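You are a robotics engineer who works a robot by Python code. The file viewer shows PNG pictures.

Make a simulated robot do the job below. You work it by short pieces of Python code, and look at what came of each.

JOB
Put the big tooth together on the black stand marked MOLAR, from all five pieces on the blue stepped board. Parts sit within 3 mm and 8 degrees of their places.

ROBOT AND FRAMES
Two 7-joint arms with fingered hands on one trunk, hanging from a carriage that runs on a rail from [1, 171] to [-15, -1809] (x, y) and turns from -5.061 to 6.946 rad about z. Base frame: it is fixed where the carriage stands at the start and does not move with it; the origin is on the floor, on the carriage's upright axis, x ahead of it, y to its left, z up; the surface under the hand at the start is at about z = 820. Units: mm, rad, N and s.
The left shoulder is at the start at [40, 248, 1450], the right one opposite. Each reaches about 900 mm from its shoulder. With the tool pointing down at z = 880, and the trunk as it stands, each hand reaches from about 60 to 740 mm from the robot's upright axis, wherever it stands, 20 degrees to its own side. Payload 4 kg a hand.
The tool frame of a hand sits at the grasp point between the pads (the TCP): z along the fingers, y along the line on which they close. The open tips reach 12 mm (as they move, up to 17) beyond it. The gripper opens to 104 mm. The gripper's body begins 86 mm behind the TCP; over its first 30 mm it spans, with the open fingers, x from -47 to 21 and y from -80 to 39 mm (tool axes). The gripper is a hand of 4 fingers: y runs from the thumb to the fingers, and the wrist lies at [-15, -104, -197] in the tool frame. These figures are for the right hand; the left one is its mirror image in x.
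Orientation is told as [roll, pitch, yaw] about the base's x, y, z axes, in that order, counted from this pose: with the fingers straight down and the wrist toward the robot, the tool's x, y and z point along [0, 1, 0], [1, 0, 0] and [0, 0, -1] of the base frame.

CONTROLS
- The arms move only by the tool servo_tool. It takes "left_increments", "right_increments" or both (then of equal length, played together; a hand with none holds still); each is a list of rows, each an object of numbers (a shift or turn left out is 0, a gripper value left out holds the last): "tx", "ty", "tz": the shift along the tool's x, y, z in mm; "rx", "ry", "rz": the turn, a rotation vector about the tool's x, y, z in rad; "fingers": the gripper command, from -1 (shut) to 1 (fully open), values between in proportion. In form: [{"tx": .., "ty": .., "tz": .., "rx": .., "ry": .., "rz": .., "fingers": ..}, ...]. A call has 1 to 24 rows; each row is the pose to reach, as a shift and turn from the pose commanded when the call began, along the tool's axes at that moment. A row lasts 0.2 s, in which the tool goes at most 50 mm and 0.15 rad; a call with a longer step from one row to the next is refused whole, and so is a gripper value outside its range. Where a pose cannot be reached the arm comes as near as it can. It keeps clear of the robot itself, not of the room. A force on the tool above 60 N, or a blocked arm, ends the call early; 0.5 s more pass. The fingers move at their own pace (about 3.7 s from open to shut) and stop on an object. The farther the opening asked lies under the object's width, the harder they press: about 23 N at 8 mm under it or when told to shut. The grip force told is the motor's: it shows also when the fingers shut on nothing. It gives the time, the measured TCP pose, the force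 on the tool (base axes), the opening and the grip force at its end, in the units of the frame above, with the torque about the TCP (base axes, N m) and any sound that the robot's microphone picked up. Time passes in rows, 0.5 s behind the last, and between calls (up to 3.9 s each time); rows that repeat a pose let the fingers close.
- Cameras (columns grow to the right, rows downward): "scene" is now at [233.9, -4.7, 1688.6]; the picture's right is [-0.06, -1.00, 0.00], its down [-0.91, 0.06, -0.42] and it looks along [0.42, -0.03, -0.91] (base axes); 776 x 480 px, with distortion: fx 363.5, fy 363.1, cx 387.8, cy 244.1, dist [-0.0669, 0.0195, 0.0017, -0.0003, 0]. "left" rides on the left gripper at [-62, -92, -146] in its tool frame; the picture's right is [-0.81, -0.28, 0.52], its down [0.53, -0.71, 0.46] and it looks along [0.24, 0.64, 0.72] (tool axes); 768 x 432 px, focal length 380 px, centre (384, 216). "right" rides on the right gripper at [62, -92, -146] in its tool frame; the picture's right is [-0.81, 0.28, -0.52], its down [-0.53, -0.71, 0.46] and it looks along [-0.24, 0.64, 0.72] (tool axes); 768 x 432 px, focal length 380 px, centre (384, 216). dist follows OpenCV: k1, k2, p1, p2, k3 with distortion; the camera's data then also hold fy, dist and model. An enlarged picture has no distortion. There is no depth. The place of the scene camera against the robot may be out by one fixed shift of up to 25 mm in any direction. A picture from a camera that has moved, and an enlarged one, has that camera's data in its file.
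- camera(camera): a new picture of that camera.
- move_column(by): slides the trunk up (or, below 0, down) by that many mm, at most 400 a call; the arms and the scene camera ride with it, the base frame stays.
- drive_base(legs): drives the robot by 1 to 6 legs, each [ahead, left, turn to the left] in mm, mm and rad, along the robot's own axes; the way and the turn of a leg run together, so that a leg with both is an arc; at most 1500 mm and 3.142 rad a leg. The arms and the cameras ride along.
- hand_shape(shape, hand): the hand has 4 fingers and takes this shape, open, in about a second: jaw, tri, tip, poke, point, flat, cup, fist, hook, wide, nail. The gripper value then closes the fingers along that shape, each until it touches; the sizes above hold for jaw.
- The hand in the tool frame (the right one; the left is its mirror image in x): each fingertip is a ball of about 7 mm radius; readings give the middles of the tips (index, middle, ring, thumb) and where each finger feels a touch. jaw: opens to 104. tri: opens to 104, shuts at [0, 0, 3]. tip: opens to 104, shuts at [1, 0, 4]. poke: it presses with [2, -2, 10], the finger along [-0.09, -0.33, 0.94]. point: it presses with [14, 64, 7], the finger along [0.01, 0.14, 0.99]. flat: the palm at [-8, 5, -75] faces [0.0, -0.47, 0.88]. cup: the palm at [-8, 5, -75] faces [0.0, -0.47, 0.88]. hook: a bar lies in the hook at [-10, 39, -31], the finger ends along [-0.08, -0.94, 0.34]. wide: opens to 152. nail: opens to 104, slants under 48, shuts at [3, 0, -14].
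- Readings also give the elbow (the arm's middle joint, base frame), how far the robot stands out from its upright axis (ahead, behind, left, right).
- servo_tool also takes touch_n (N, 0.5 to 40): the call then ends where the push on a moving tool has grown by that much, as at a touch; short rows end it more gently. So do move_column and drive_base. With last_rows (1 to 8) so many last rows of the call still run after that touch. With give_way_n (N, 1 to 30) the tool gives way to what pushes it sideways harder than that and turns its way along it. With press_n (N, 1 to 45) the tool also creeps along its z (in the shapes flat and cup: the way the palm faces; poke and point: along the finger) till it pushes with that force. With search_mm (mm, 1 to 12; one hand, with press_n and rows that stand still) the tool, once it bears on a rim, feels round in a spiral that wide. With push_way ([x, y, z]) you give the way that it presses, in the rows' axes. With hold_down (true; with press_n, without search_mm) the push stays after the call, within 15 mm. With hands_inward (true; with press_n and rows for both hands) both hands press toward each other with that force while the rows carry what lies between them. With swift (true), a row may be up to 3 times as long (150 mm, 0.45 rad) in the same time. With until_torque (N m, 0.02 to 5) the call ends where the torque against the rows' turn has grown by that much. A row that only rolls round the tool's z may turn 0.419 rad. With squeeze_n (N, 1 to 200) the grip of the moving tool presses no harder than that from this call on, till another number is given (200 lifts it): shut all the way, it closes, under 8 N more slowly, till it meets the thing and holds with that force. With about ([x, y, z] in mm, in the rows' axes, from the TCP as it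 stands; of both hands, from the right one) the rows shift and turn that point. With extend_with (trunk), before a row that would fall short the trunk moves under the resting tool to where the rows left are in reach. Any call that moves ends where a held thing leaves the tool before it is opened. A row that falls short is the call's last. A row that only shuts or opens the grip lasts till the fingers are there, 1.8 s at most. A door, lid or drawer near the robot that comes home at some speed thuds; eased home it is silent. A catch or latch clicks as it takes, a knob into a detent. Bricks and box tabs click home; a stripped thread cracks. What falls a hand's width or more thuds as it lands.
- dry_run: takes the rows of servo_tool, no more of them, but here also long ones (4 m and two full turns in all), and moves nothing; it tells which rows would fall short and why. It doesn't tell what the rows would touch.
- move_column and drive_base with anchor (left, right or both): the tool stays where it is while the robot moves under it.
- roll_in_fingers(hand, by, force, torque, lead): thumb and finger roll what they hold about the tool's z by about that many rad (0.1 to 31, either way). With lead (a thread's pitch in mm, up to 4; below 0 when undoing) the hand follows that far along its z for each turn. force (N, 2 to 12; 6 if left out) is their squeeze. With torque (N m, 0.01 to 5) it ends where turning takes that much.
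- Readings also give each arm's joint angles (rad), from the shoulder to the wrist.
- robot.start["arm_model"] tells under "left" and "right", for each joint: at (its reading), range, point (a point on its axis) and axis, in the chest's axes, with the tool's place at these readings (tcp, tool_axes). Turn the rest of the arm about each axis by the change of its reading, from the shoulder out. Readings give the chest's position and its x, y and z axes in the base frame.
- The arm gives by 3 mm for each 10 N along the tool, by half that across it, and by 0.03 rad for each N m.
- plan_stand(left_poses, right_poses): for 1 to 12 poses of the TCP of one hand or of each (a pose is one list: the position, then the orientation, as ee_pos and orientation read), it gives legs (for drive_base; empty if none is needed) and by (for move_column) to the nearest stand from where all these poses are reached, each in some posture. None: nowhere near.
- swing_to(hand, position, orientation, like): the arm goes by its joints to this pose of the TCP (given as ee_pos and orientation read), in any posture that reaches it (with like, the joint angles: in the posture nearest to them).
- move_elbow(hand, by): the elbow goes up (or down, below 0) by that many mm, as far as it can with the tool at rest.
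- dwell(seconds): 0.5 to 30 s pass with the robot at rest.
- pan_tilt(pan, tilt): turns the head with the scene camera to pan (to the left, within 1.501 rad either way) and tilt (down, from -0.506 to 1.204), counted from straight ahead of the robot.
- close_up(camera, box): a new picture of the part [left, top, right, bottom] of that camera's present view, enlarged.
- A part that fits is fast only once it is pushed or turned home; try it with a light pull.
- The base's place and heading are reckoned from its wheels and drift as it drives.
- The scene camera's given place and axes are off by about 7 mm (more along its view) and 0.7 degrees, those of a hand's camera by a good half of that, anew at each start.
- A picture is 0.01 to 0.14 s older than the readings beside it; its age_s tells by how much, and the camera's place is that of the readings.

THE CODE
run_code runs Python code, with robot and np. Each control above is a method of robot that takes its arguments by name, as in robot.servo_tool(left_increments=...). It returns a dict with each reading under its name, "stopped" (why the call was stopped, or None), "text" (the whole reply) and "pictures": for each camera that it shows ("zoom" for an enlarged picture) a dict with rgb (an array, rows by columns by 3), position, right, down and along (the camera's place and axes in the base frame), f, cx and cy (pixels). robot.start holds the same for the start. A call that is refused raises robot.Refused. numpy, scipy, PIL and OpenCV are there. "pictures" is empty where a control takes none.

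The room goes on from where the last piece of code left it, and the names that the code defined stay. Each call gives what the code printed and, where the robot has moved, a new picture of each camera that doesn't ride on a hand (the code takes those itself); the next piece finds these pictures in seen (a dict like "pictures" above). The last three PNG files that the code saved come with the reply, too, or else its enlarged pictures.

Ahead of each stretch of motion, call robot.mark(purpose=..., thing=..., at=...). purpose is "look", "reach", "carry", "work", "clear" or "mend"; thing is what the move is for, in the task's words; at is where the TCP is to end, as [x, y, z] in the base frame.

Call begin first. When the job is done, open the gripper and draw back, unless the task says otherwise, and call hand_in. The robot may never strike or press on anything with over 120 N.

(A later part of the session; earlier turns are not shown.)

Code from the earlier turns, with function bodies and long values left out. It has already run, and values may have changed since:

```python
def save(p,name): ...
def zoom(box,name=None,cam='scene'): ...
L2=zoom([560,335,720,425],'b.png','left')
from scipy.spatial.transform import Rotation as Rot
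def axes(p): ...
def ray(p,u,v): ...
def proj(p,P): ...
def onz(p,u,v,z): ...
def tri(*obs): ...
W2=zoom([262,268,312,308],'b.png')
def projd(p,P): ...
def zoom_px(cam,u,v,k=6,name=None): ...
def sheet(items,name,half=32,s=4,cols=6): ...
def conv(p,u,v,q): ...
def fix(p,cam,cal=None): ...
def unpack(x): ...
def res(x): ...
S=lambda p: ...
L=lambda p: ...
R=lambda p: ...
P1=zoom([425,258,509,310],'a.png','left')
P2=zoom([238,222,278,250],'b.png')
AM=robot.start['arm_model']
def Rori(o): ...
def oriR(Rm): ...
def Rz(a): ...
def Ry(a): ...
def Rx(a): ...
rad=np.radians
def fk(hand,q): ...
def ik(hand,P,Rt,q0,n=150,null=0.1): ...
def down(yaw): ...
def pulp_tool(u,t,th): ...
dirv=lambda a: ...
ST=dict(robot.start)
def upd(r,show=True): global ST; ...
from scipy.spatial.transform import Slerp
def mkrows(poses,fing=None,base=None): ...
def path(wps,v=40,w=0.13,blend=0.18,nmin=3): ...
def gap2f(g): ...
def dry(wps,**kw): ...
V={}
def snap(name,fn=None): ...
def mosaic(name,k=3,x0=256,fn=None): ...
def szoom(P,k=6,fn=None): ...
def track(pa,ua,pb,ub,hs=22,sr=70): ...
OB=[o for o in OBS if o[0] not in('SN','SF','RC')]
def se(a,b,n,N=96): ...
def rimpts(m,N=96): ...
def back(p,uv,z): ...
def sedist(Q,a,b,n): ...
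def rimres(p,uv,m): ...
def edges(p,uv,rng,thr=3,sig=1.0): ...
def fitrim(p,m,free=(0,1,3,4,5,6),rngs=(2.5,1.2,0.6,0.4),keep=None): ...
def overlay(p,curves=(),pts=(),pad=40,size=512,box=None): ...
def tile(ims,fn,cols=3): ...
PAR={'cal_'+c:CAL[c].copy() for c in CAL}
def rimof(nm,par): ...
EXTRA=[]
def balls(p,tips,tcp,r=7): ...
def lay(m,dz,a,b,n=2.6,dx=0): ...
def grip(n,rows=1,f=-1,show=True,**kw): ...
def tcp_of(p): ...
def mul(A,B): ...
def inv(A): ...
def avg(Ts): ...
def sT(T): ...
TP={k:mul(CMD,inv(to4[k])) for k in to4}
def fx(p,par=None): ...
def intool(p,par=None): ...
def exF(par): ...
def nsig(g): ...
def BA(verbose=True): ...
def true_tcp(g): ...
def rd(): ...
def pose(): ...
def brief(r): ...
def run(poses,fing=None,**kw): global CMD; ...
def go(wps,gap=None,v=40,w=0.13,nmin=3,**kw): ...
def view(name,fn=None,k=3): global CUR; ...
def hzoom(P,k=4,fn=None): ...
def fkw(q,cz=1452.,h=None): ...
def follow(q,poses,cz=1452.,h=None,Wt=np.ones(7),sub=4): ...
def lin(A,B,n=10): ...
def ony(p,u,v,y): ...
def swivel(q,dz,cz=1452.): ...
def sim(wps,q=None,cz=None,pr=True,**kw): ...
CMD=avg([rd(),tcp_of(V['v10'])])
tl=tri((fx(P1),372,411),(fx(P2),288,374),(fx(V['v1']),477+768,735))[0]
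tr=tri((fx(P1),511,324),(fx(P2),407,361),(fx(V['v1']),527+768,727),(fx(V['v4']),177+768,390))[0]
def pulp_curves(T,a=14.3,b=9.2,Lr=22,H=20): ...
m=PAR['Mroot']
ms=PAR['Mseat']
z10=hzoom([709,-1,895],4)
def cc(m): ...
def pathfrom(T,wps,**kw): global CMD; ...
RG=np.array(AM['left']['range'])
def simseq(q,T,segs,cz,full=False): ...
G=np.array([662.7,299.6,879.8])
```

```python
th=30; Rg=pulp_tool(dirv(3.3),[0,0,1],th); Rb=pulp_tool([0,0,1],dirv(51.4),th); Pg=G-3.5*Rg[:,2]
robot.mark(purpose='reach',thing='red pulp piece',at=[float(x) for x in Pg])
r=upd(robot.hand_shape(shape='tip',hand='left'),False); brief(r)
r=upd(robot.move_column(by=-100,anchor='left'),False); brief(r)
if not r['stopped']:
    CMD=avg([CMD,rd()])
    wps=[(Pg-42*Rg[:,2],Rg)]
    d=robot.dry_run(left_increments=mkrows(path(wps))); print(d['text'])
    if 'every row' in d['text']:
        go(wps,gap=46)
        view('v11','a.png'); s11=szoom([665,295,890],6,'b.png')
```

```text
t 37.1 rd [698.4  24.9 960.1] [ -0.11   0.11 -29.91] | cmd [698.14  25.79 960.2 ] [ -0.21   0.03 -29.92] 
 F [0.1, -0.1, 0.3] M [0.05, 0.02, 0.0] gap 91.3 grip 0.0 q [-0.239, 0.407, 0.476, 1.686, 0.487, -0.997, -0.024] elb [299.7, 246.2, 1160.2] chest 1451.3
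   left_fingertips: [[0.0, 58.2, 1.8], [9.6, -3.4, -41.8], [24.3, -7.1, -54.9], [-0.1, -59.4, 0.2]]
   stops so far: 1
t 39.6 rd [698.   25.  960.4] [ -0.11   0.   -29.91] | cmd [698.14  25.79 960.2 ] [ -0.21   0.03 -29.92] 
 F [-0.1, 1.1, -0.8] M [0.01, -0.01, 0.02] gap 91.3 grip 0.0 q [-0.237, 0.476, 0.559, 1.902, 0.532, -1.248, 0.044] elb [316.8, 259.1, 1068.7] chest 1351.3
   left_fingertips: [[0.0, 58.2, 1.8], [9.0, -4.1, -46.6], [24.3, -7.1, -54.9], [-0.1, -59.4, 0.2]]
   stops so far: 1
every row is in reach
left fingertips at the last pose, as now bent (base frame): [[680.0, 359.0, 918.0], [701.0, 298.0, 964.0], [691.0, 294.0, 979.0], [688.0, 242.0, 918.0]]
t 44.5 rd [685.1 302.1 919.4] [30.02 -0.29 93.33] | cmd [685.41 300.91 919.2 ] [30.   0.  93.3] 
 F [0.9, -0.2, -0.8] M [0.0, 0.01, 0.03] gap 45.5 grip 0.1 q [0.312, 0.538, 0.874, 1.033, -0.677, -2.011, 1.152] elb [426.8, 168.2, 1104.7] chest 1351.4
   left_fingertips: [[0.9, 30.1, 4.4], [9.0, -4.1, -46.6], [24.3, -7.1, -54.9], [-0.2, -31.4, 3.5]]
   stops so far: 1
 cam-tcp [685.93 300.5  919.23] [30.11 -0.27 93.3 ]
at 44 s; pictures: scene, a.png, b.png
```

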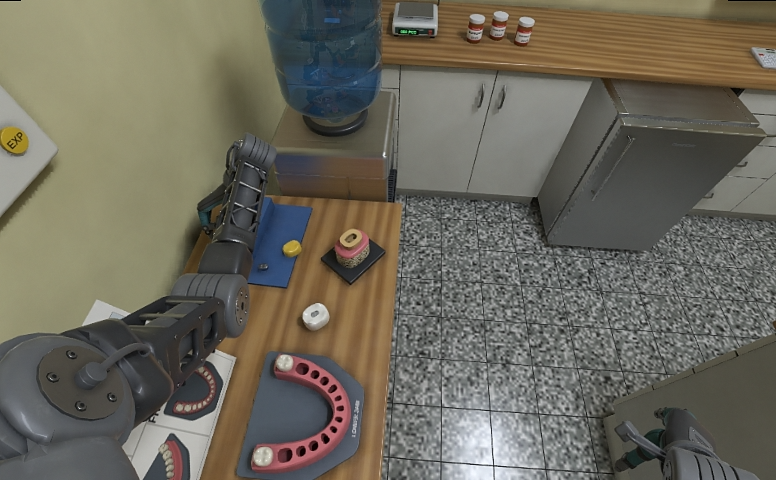

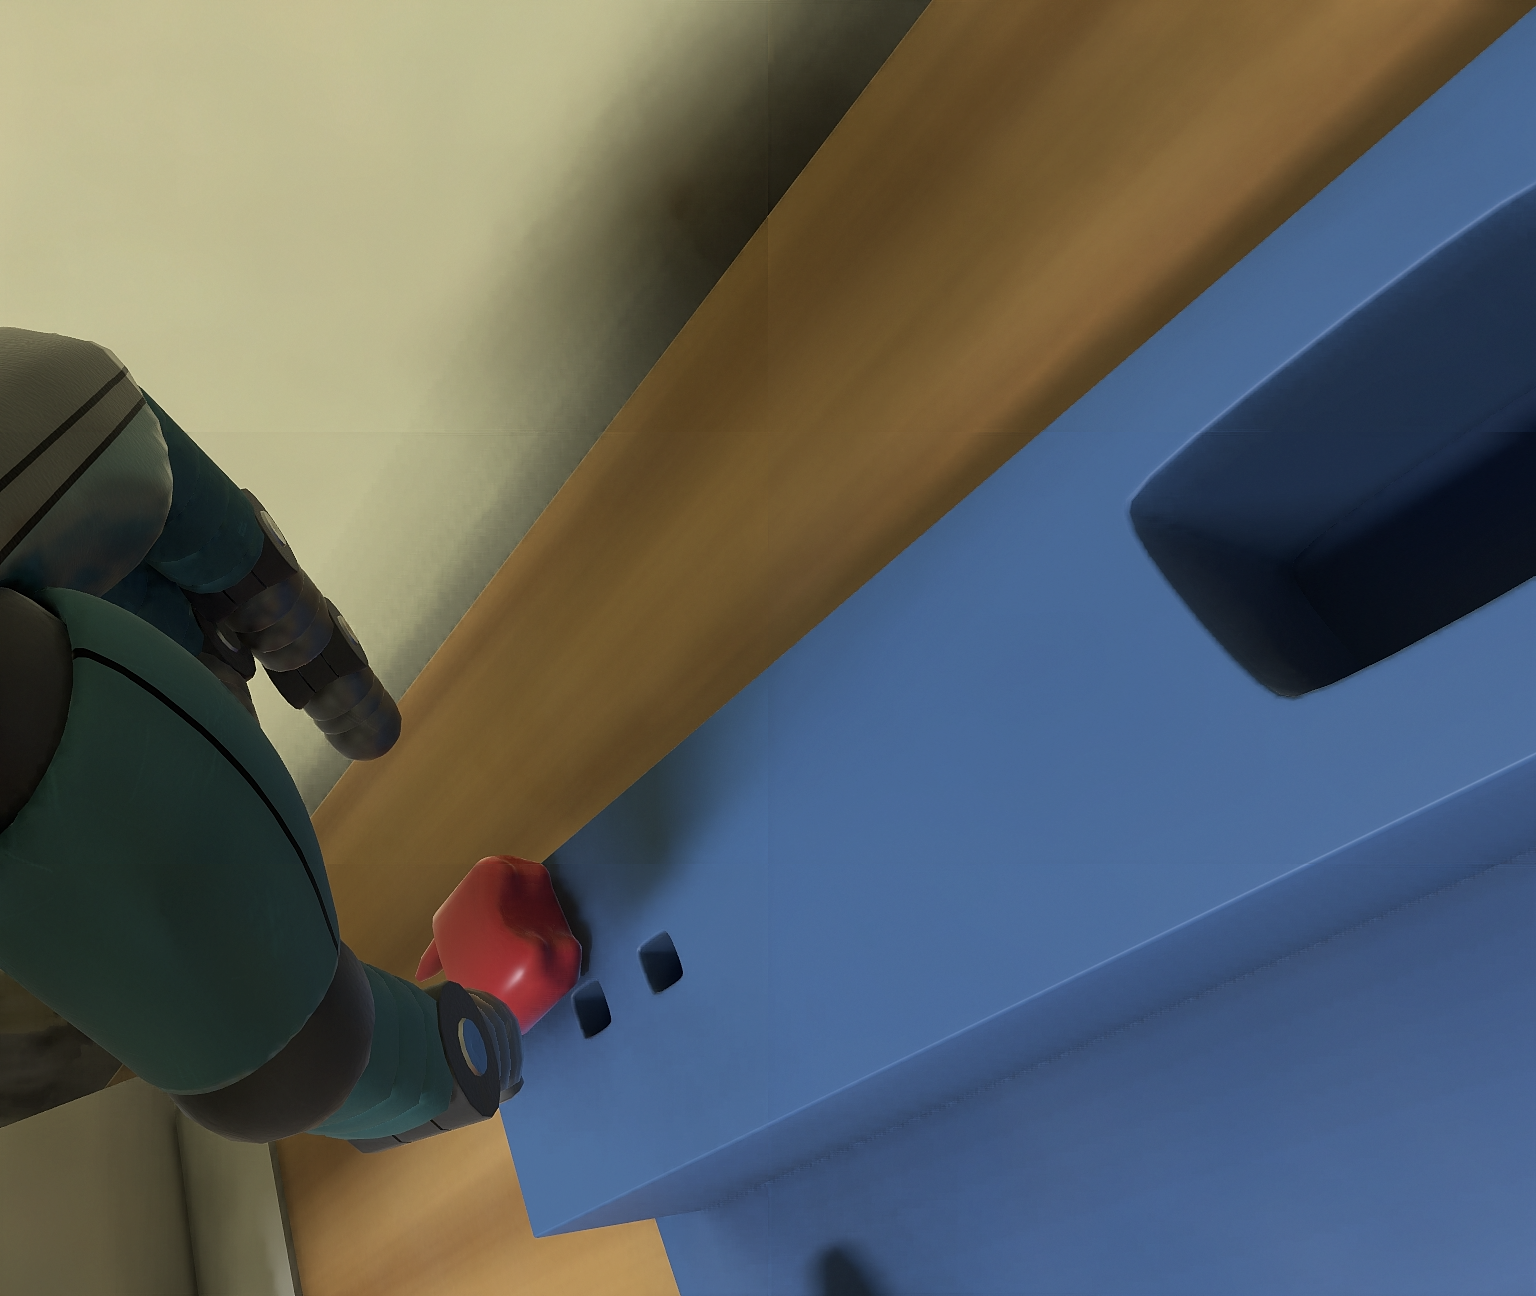

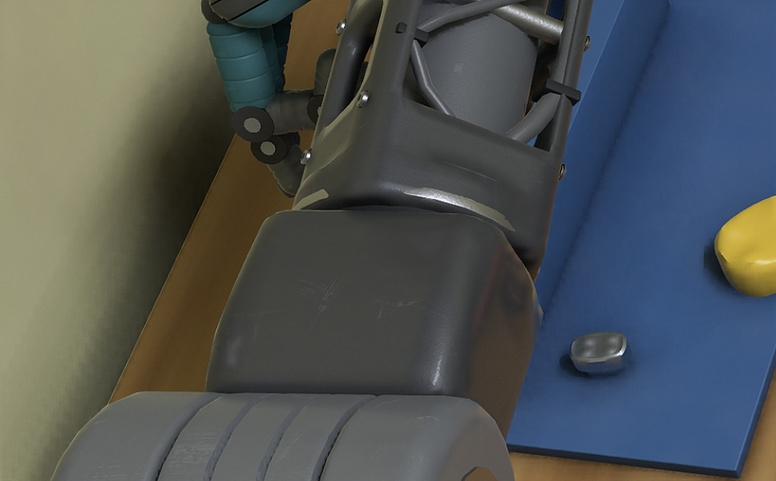

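```python
TP['v11']=avg([pose(),rd(),tcp_of(V['v11'])])
for n,(u,v),s in [('H1',(660,962),.25),('T1',(535,1237),.3),('PL',(419,977),.3)]: OB.append((n,'left',V['v11'],u+768,v,s))
PAR['XPL']=tl.copy(); PAR['XPR']=tr.copy()
OB+=[('PL','left',P1,372,411,.3),('PL','scene',P2,288,374,.3),('PL','left',V['v1'],477+768,735,.3),('PR','left',P1,511,324,.3),('PR','scene',P2,407,361,.3),('PR','left',V['v1'],527+768,727,.3),('PR','left',V['v4'],177+768,390,.3)]
def exL(par):
    q=fx(V['v11'],par); a=par['XT2']-par['XT1']; out=[]
    for P,u,v in [(par['XT1'],1530,757),(par['XT3'],543,862),(par['XT3'],1530,10)]:
        o,d=ray(q,u+768.5,v+.5); n=np.cross(d,a); out.append((P-o)@n/np.linalg.norm(n)/0.4)
    return out
EXTRA.append(exL)
print(proj(fx(V['v11']),[PAR['XH1'],PAR['XT1'],tl])-[768,0])
BA()
tl,tr=PAR['XPL'],PAR['XPR']; w=(tl-tr)/np.linalg.norm(tl-tr); yawp=np.degrees(np.arctan2(w[1],w[0]))-90; print(tl,tr,yawp)
u=dirv(yawp); Rp=np.c_[np.cross([0,0,1],u),[0,0,1],u]; Tp=((tl+tr)/2+19*u-[0,0,.3],Rp)
pc=lambda T:pulp_curves(T,14.4,9.2,19,19)
z11=hzoom(Tp[0],6)
tile([overlay(fx(p),pc(Tp),pad=15) for p in (P1,P2,z11)],'a.png'); save(z11,'b.png')
T=true_tcp('v11'); print(sT(T)); G=Tp[0]+14.5*u; print(G,'grip point in tool',T[1].T@(G-T[0]))
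```

```text
[[ 664.63  964.04]
 [ 537.48 1239.12]
 [ 419.43  978.52]]
cost 97.63431092201195 1636
Mroot [515.12 215.49 878.72  27.52  26.9   22.05   2.6 ] [0.46 0.44 0.74]
Mseat [709.11  -0.56 907.17 -38.53  26.9   22.05   2.59] [0.64 0.56 0.89]
Mstand [709.41  -1.18 887.65 -38.21  10.83  15.28   2.77  13.48] [0.62 0.55 0.78]
XB2 [606.62 151.66 825.8 ] [0.49 0.42 0.81]
XH1 [684.18 282.17 870.08] [0.55 0.5  0.71]
XK1 [692.54  80.43 832.47] [0.83 0.55 1.23]
XT1 [627.66 255.67 869.92] [0.52 0.45 0.71]
cal_left [-0.4   0.76  0.22] [-0.28 -0.18  0.17]
cal_right [-0.29  1.53 -0.61] [-0.16  0.19  0.13]
cal_scene [  3.69 -16.98  -0.51] [-0.57 -0.12 -0.39]
n_r0 [-0.08  0.41 -0.17] [-0.07  0.08  0.06]
n_s0 [ 0.04 -0.2  -0.01] [-0.08 -0.02 -0.05]
n_start [0.41 0.19 0.76] [-0.06  0.06  0.03]
n_v1 [-0.1   0.11  0.01] [ 0.01 -0.07 -0.06]
n_v10 [ 0.04 -0.27  0.03] [0.11 0.04 0.03]
n_v11 [ 0.09  0.12 -0.1 ] [0.04 0.   0.07]
n_v2 [-0.12  0.14  0.3 ] [ 0.08  0.02 -0.06]
n_v3 [ 0.14  0.62 -1.37] [-0.07  0.02  0.  ]
n_v4 [-0.01 -0.59  0.77] [-0.13 -0.03 -0.03]
n_v6 [-0.2   0.06  0.16] [-0.05 -0.03 -0.01]
n_v7 [-0.31  0.16 -0.1 ] [-0.05 -0.09  0.04]
pre [ 0.28 -0.05] 0.011928401363096988
[628.3  307.82 879.49] [629.33 287.83 879.87] 2.9549506091495346
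[685.55 301.11 919.27] [30.08 -0.16 93.24]
[662.27 299.55 879.38] grip point in tool [ 0.2  -0.35 46.2 ]
at 44 s; pictures: a.png, b.png
```

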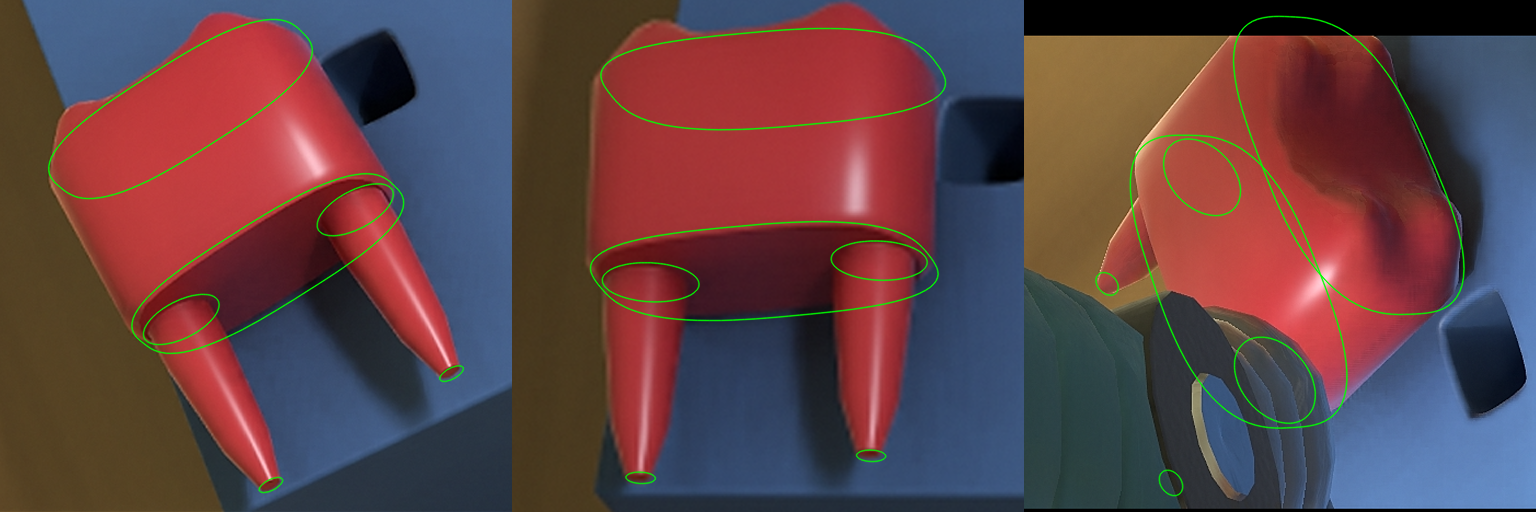

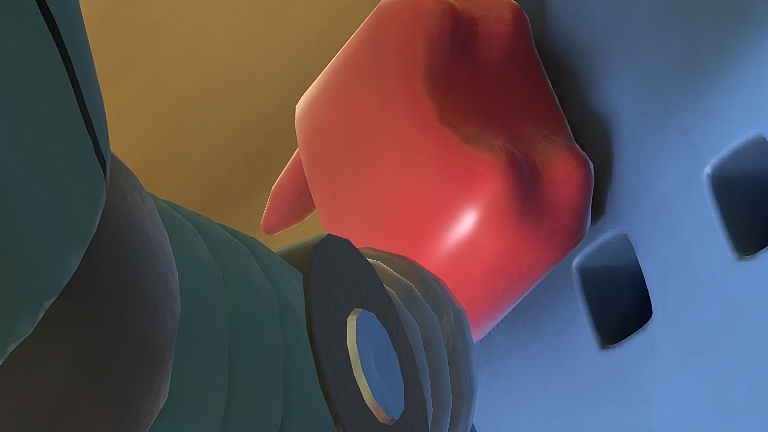

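```python
G=Tp[0]+13.5*u+0.3*Rp[:,0]; T11=true_tcp('v11'); d=T11[1].T@(G+[0,0,0.3]-T11[0])-[0.35,-0.65,3.9]; print(d)
Tg=mul(pose(),(d,np.eye(3)))
r=go([Tg],v=14,gap=41)
view('v12'); z12=hzoom(Tp[0],3.5,'a.png'); q=fx(V['v12'])
tile([overlay(fx(z12),pc(Tp)+[se(4.7,4.7,6)@Rz(rad(-3.3)).T+PAR['XH1']],pad=45,size=700)],'b.png')
```

```text
[ 0.86  0.61 42.54]
t 46.2 rd [663.2 301.6 884. ] [29.97 -0.11 93.11] | cmd [663.4  300.25 882.79] [30.   0.  93.3] 
 F [0.4, 0.6, -0.2] M [-0.03, -0.02, 0.02] gap 42.1 grip 0.1 q [0.321, 0.426, 0.993, 1.066, -0.808, -1.923, 1.133] elb [405.2, 144.8, 1084.9] chest 1351.2
   left_fingertips: [[0.6, 27.1, 3.8], [9.0, -4.1, -46.6], [24.3, -7.1, -54.9], [0.1, -28.1, 2.6]]
   left_touch: [-, -, -, [-3.2, -31.6, 12.5]]
   stops so far: 1
 cam-tcp [663.73 301.13 884.41] [30.08 -0.22 93.12]
at 46 s; pictures: scene, a.png, b.png
```

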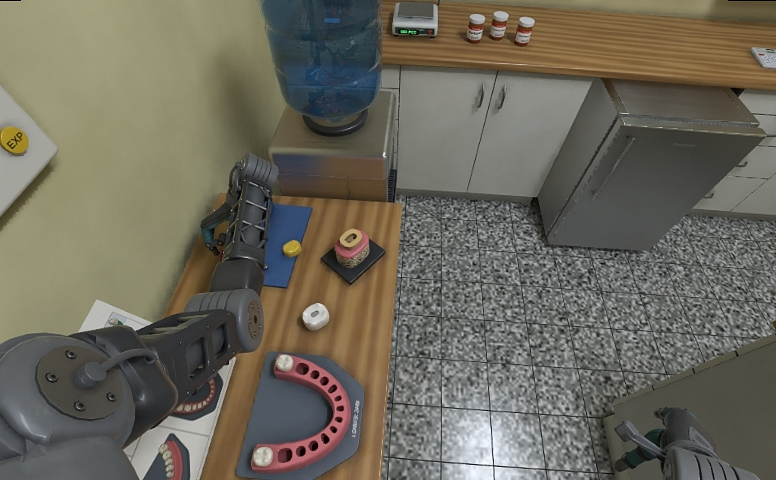

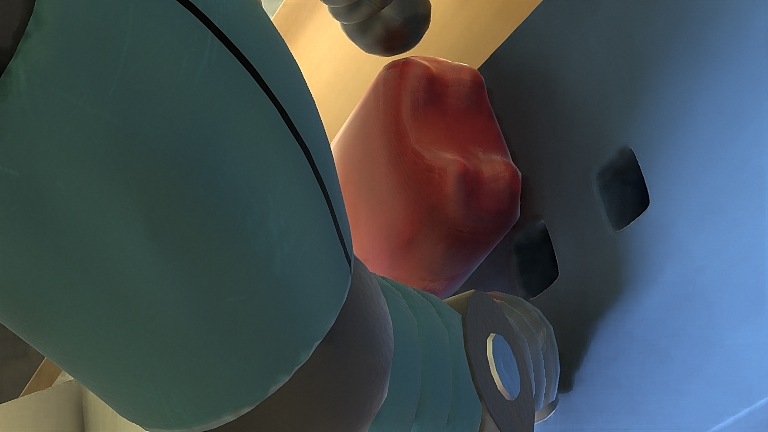

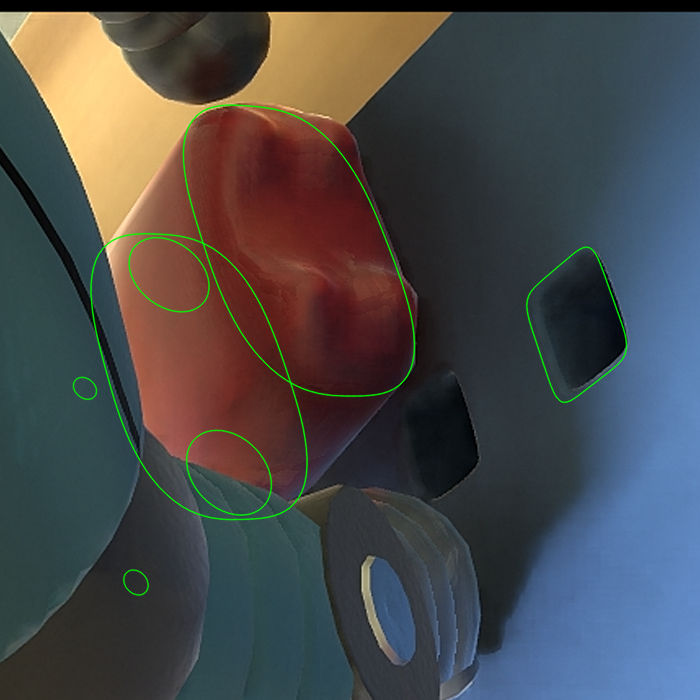

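```python
r=run([pose()]*2,-1,squeeze_n=7)
view('v13'); z13=hzoom(Tp[0],3.5,'a.png')
tile([overlay(fx(z13),pc(Tp)+[se(4.7,4.7,6)@Rz(rad(-3.3)).T+PAR['XH1']],pad=45,size=700)],'b.png')
```

```text
t 47.8 rd [663.  301.7 883.9] [30.14 -0.34 93.22] | cmd [663.4  300.25 882.79] [30.   0.  93.3] 
 F [-0.3, -1.2, -1.0] M [-0.04, -0.02, 0.01] gap 27.2 grip 3.1 q [0.321, 0.426, 0.993, 1.066, -0.808, -1.923, 1.133] elb [405.2, 144.8, 1084.9] chest 1351.2
   left_mean force: [0.08, -0.06, 0.57]
   left_fingertips: [[-0.7, 19.3, 4.3], [8.8, -1.9, -53.0], [25.4, -7.1, -61.2], [1.0, -20.5, 3.0]]
   left_touch: [[-0.4, 14.4, 4.2], -, -, [0.0, -16.4, 4.0]]
   stops so far: 1
 cam-tcp [663.48 301.2  884.33] [30.11 -0.27 93.12]
at 48 s; pictures: scene, a.png, b.png
```

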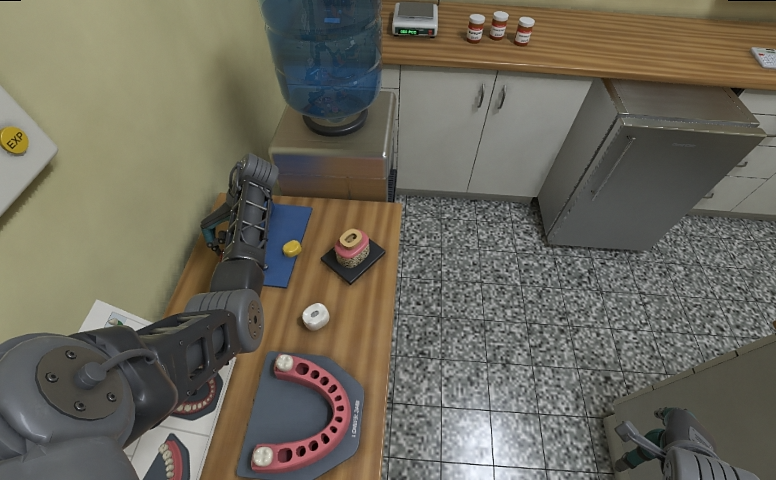

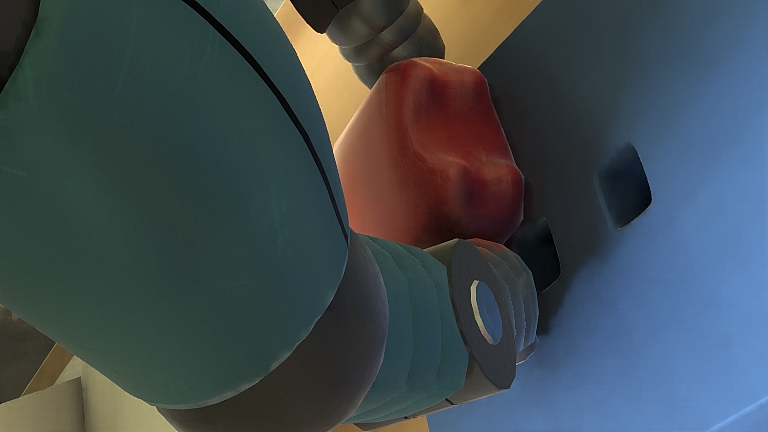

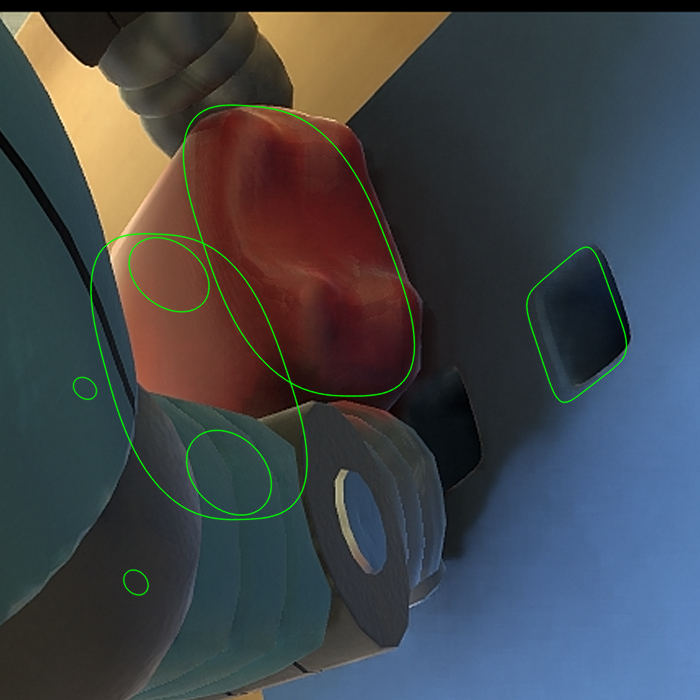

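```python
Tp[0][:]+=0.3*Rp[:,0]
T13=(pose()[0]+[0.1,0.7,0.5],pose()[1]); Tpt=mul(inv(T13),Tp); print(Tpt)
ms=PAR['Mseat']; tt=dirv(ms[3]+90); Rps=np.c_[np.cross(tt,[0,0,1]),tt,[0,0,1]]
def pulp_tcp(h): return mul((ms[:3]+[0,0,h],Rps),inv(Tpt))
print(sT(pulp_tcp(31)),sT(pulp_tcp(-5)))
robot.mark(purpose='carry',thing='red pulp piece, into the root',at=[float(x) for x in pulp_tcp(-5)[0]])
r=go([(pose()[0]+[2,-6,32],None)],v=14)
if r['left_grasp_force']>4.5 and not r['stopped']:
    A=pose(); B=pulp_tcp(31); Rm=Slerp([0,1],Rot.from_matrix([A[1],B[1]]))
    wps=[([697,110,972],Rm(0.62).as_matrix()),B]
    d=robot.dry_run(left_increments=mkrows(path(wps))); print(d['text'][:60]); sim(wps)
    if 'every row' in d['text']:
        go(wps)
view('v14','a.png'); s14=szoom([709,0,925],6,'b.png'); s14['g']='s14'
```

```text
(array([11.73, -0.94, 11.28]), array([[-0.01,  0.5 , -0.87],
       [ 1.  , -0.  , -0.01],
       [-0.  , -0.87, -0.5 ]]))
[712.35   1.85 953.96] [-60.     0.35 -38.53] [712.35   1.85 917.96] [-60.     0.35 -38.53]
t 49.3 rd [666.2 295.4 914.9] [30.14 -0.34 93.22] | cmd [665.4  294.25 914.79] [30.   0.  93.3] 
 F [-0.7, -0.7, 0.8] M [0.0, -0.01, 0.01] gap 27.3 grip 2.9 q [0.422, 0.375, 1.086, 1.143, -1.002, -1.918, 1.019] elb [413.3, 116.6, 1090.8] chest 1351.0
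   left_fingertips: [[-0.7, 19.3, 4.3], [8.6, -3.9, -54.0], [25.1, -6.3, -60.7], [1.0, -20.5, 3.0]]
   left_touch: [[-0.8, 13.9, 3.9], -, -, [0.1, -14.7, 2.8]]
   stops so far: 1
 cam-tcp [666.93 296.03 914.18] [30.11 -0.36 93.22]
at 49 s; pictures: scene, a.png, b.png
```

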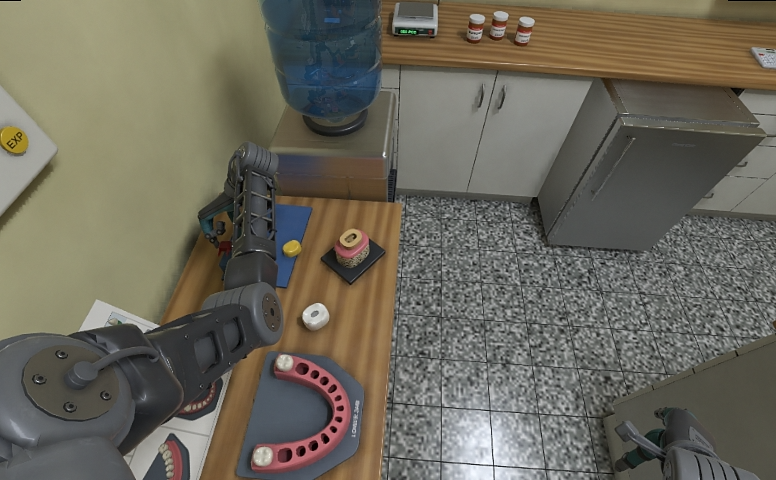

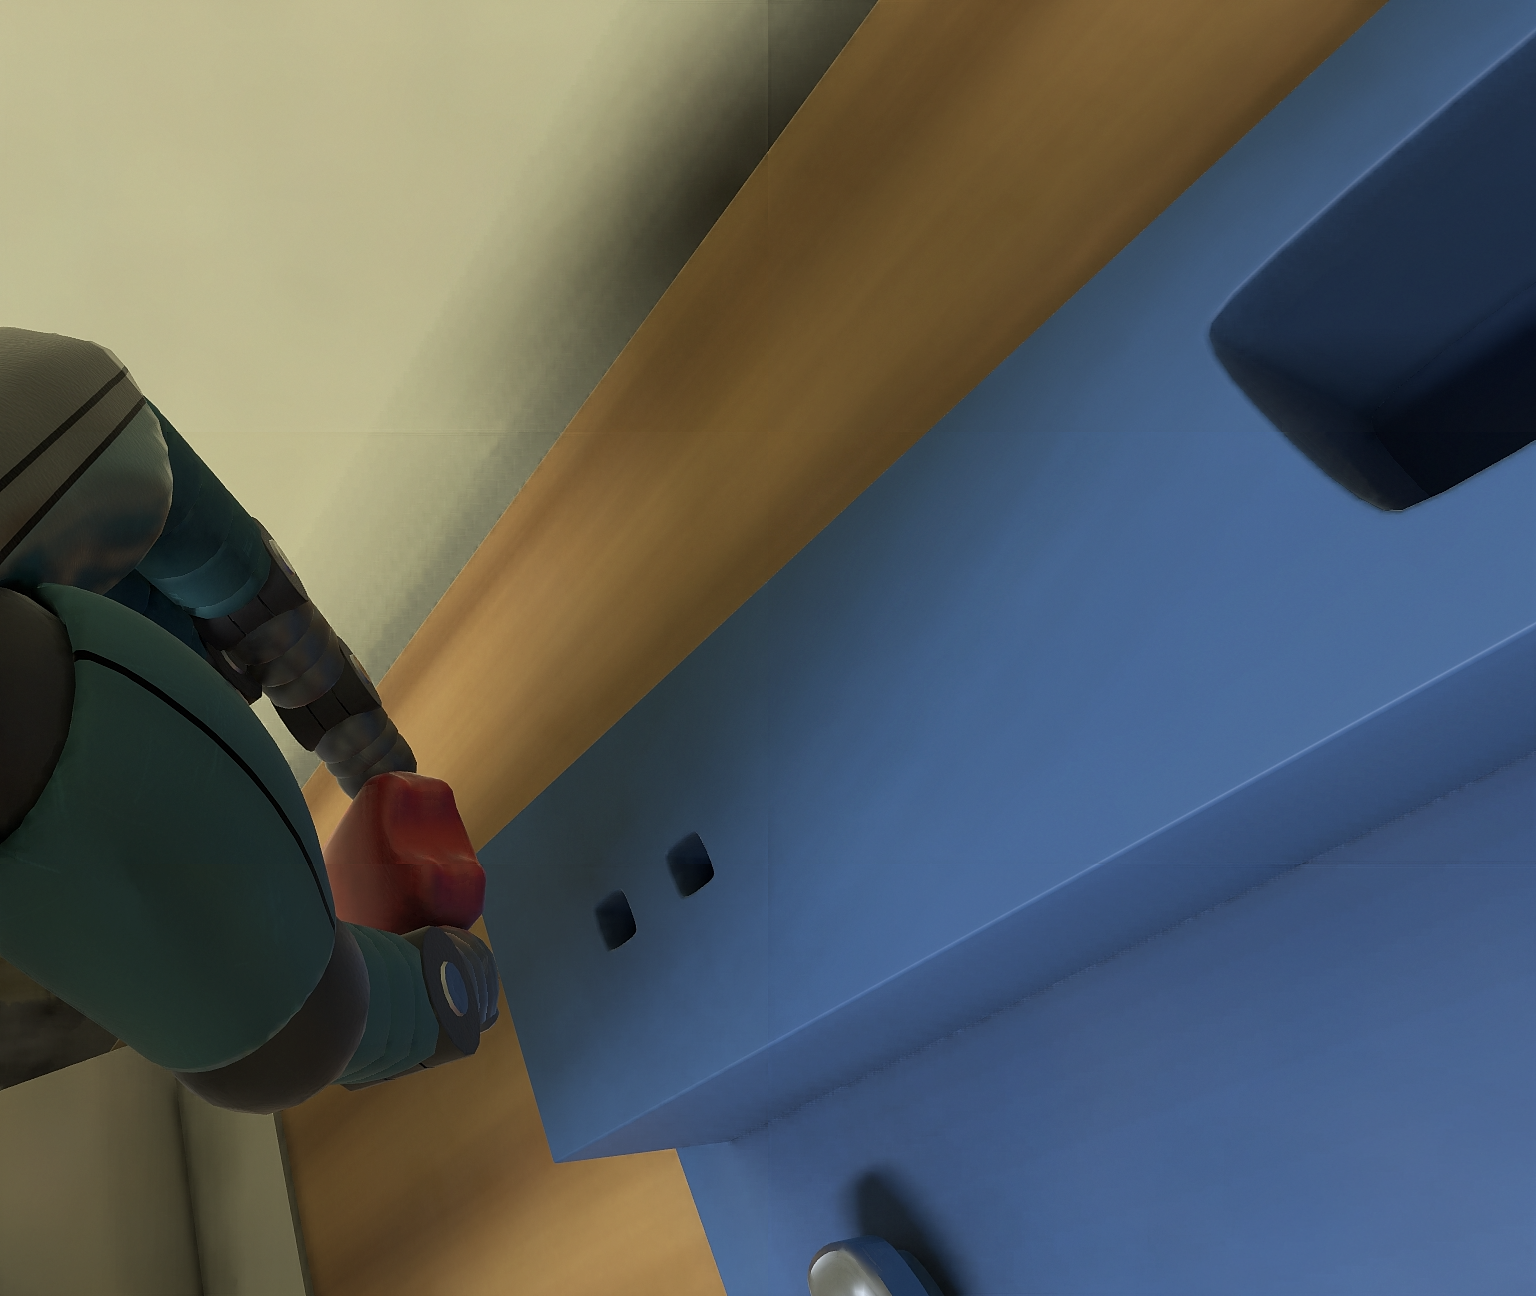

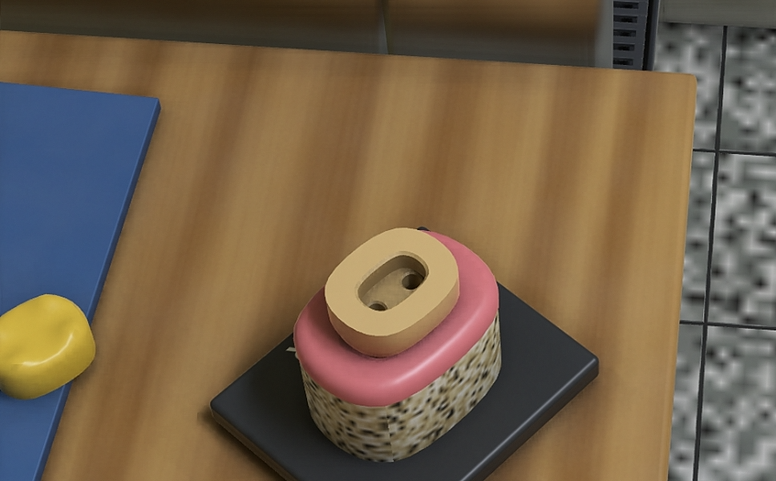

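```python
A=pose(); B=pulp_tcp(31); Rm=Slerp([0,1],Rot.from_matrix([A[1],B[1]]))
wps=[([697,110,972],Rm(0.62).as_matrix()),B]
d=robot.dry_run(left_increments=mkrows(path(wps))); print(d['text'][:60]); sim(wps)
if 'every row' in d['text']: go(wps)
view('v15','a.png'); s15=szoom([709,0,925],6,'b.png'); s15['g']='s15'
```

```text
every row is in reach
left fingertips at the last pose, as n
rows 22 elbow y [111. 105.  97.  89.  82.  75.  70.  64.  60.  56.  52.  49.  47.  45.  45.  46.  48.  51.  55.  62.  67.  70.] 
 q2 [0.36 0.32 0.28 0.24 0.21 0.18 0.16 0.14 0.13 0.12 0.11 0.11 0.11 0.12 0.13 0.14 0.16 0.18 0.21 0.25 0.28 0.29] 
 end [ 0.6   0.29  1.42  1.05  0.53 -1.89 -0.61] [ 423.09   70.07 1104.73]
t 54.1 rd [710.6   4.2 953.9] [-60.05   0.57 -38.45] | cmd [712.35   1.85 953.96] [-60.     0.35 -38.53] 
 F [0.1, 0.5, -0.3] M [0.02, 0.0, 0.02] gap 26.4 grip 3.6 q [0.607, 0.291, 1.436, 1.061, 0.515, -1.901, -0.613] elb [421.8, 67.3, 1106.0] chest 1351.6
   left_fingertips: [[-0.7, 19.3, 4.3], [8.6, -3.9, -54.0], [24.7, -6.2, -62.0], [1.0, -20.5, 3.0]]
   left_touch: [[0.0, 14.5, 4.3], -, -, [0.2, -15.3, 3.5]]
   stops so far: 1
 cam-tcp [712.96   1.91 952.84] [-59.91   0.51 -38.48]
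at 54 s; pictures: scene, a.png, b.png
```

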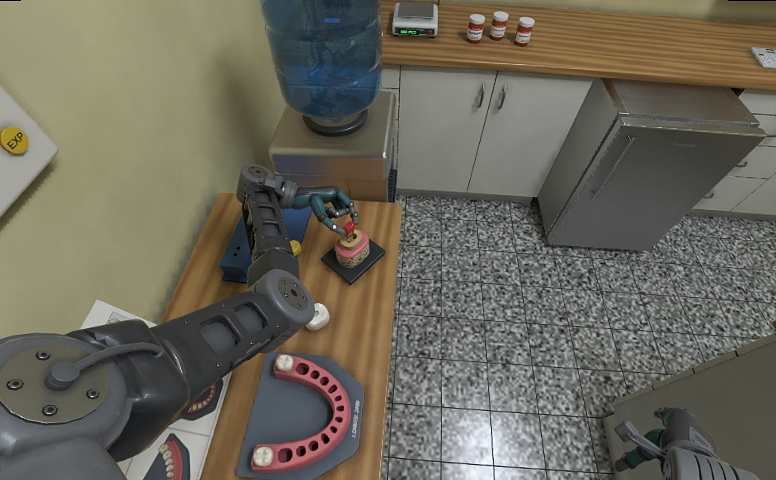

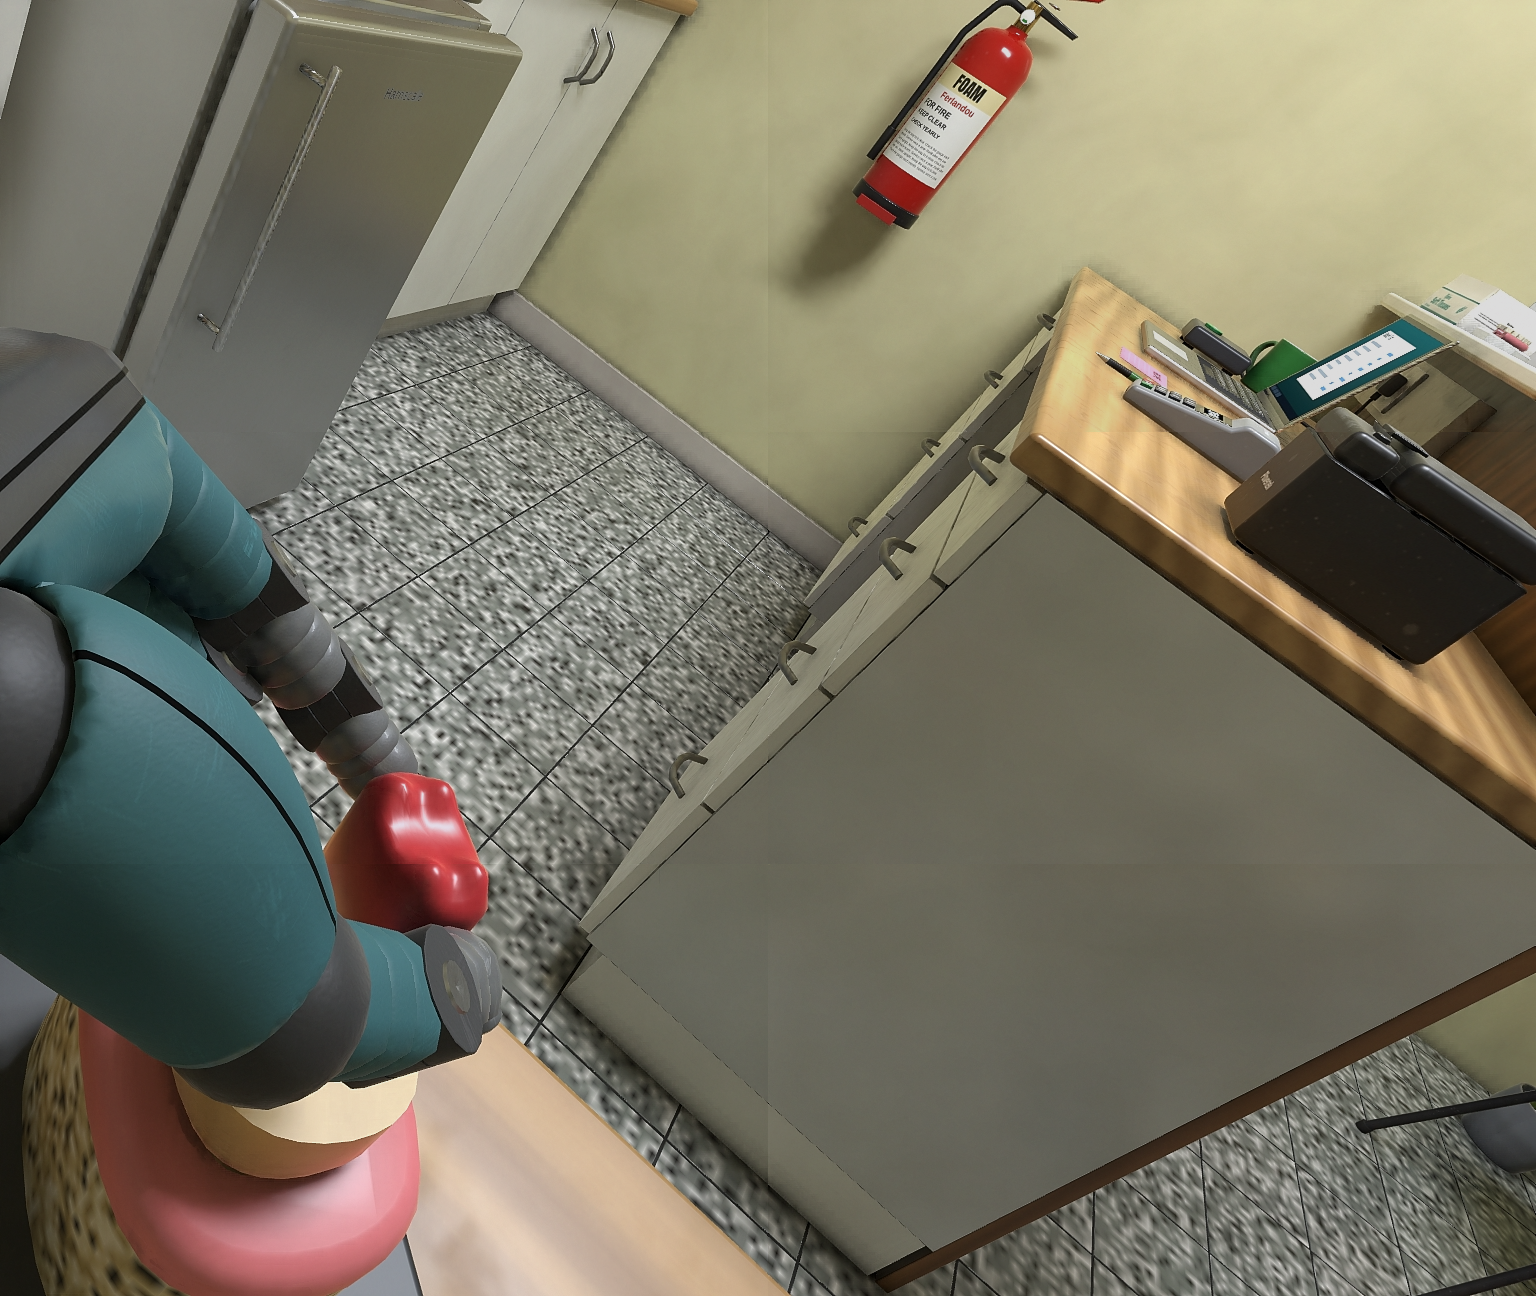

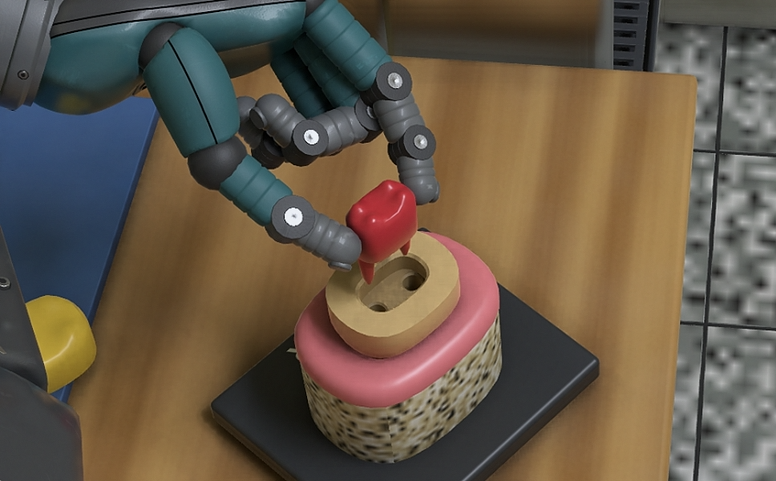

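```python
def sreg(p,keep=None,uv=None,m=None):
    "scene picture shifted so that the seated root's rim falls in its place"
    q=fx(p); ms=(PAR['Mseat'] if m is None else m); m0=ms.copy()
    if uv is not None: m0[:3]=onz(q,*uv,ms[2])
    m,E,sd=fitrim(q,m0,free=(0,1,3),keep=keep,rngs=(1.5,.8,.5)); print('sreg',m[:4]-ms[:4],len(E),round(sd,3)); q['position']=q['position']-(m[:3]-ms[:3]); return q
s15z=szoom([709,0,925],12); s15z['g']='s15'
uv=conv(s15,392,283,s15z)
qs=sreg(s15z,uv=uv,keep=lambda E:(E[:,1]>uv[1])|(E[:,0]>uv[0]+50))
Tpw=mul(pose(),Tpt); pc=lambda T:pulp_curves(T,14.3,9.0,19,17)
qh=fx(V['v15']); m,E,sd=fitrim(qh,PAR['Mseat'],free=(0,1),keep=lambda E:(E[:,1]>1112)|((E[:,0]>768+385)&(E[:,1]>1088)),rngs=(2.5,1,.5)); print('hand: root off',m[:3]-PAR['Mseat'][:3],len(E),sd)
tile([overlay(qs,pc(Tpw)+[rimpts(PAR['Mseat'])],size=760,pad=15),overlay(qh,pc(Tpw)+[rimpts(PAR['Mseat'])],[E],size=760,pad=15)],'a.png'); save(s15z,'b.png')
print(proj(qs,[Tpw[0]+Tpw[1]@[s,0,-19] for s in(-10,10)]))
```

```text
sreg [ 4.47  1.76  0.   -0.14] 66 0.106
hand: root off [ 0.21 -2.44  0.  ] 26 0.11056918287095002
[[353.03 317.44]
 [424.91 258.13]]
at 54 s; pictures: a.png, b.png
```

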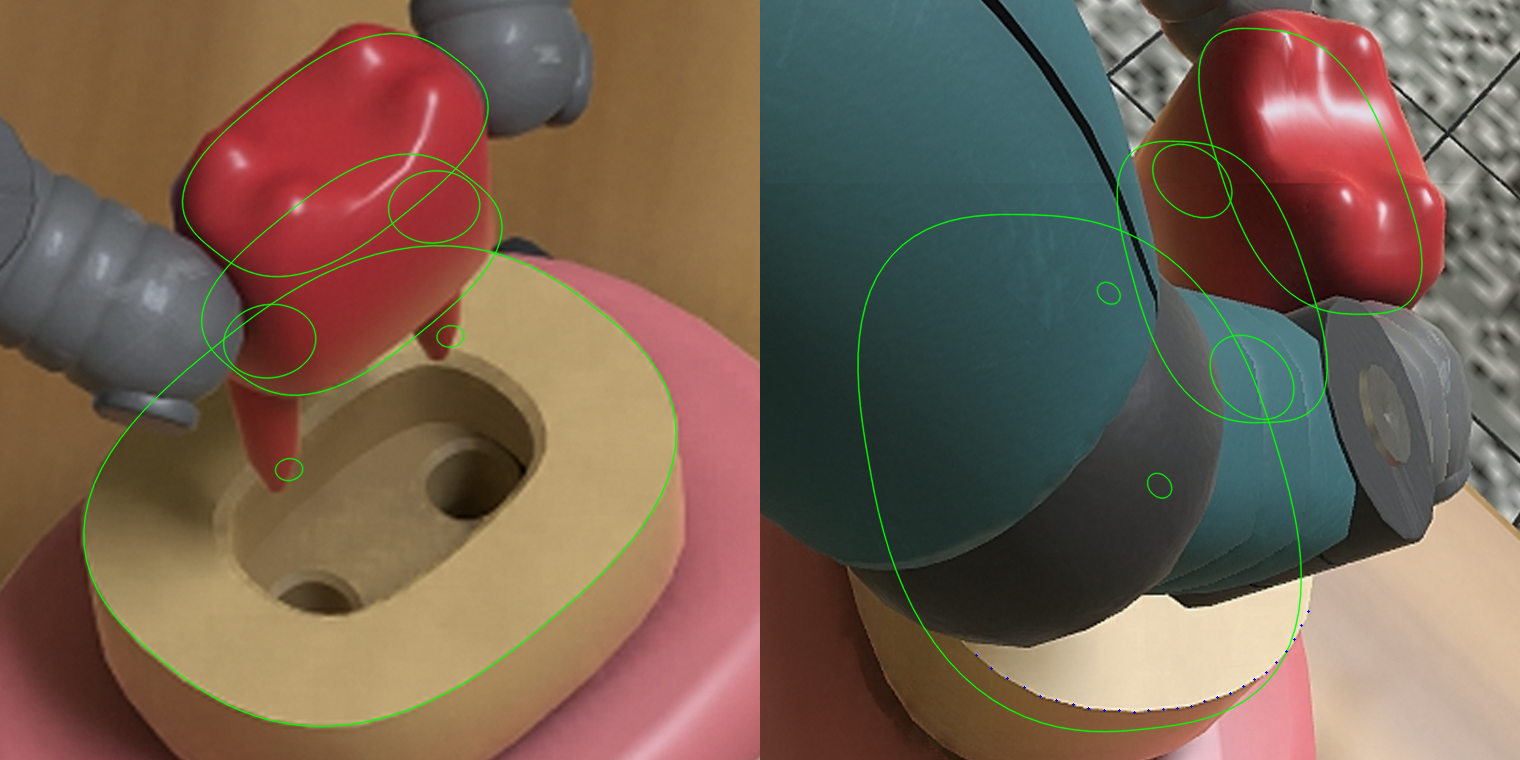

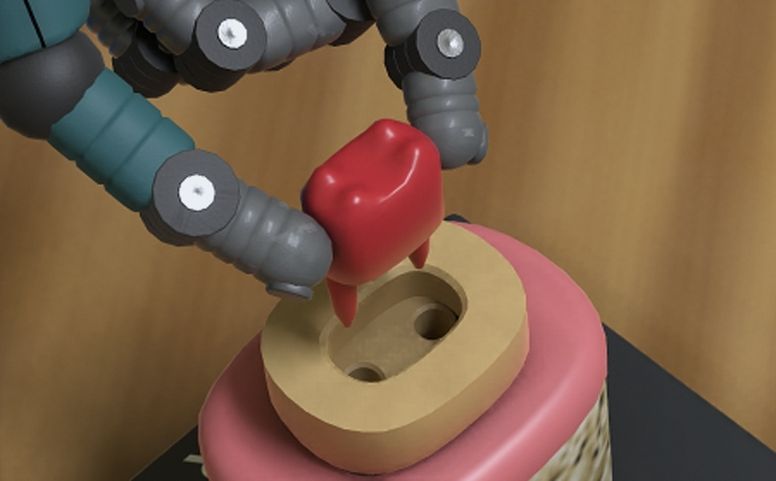

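```python
P=pose()[0]+[0.4,-1.0,0]
r=go([(P-[0,0,6],None),(P-[0,0,36],None)],v=3.5,touch_n=3)
view('v16'); z16=hzoom([709,0,912],3.5,'a.png'); s16=szoom([709,0,915],12,'b.png'); s16['g']='s16'
```

```text
RESYNC stopped in row 13 (left hand): the force on the tool changed by as much as was asked; the commanded pose now lies on the row's line, as far along as the tool got
t 57.3 rd [711.8   1.2 918.1] [-59.99   0.69 -38.16] | cmd [711.8   1.2 918.1] [-59.99   0.69 -38.16] 
 F [0.3, 0.6, 0.3] M [0.02, 0.04, -0.01] gap 24.5 grip 3.4 q [0.578, 0.328, 1.442, 0.923, 0.524, -1.817, -0.677] elb [426.4, 81.1, 1103.8] chest 1351.6
   left_fingertips: [[0.3, 18.3, 4.1], [8.8, -4.1, -55.5], [24.7, -6.2, -62.0], [1.0, -20.5, 3.0]]
   left_touch: [[-0.2, 13.7, 3.6], -, -, [0.8, -16.2, 4.7]]
   stops so far: 1
   stopped in row 13 (left hand): the force on the tool changed by as much as was asked; the commanded pose now lies on the row's line, as far along as the tool got
 cam-tcp [712.79  -0.19 918.21] [-59.98   0.73 -38.35]
at 57 s; pictures: scene, a.png, b.png
```

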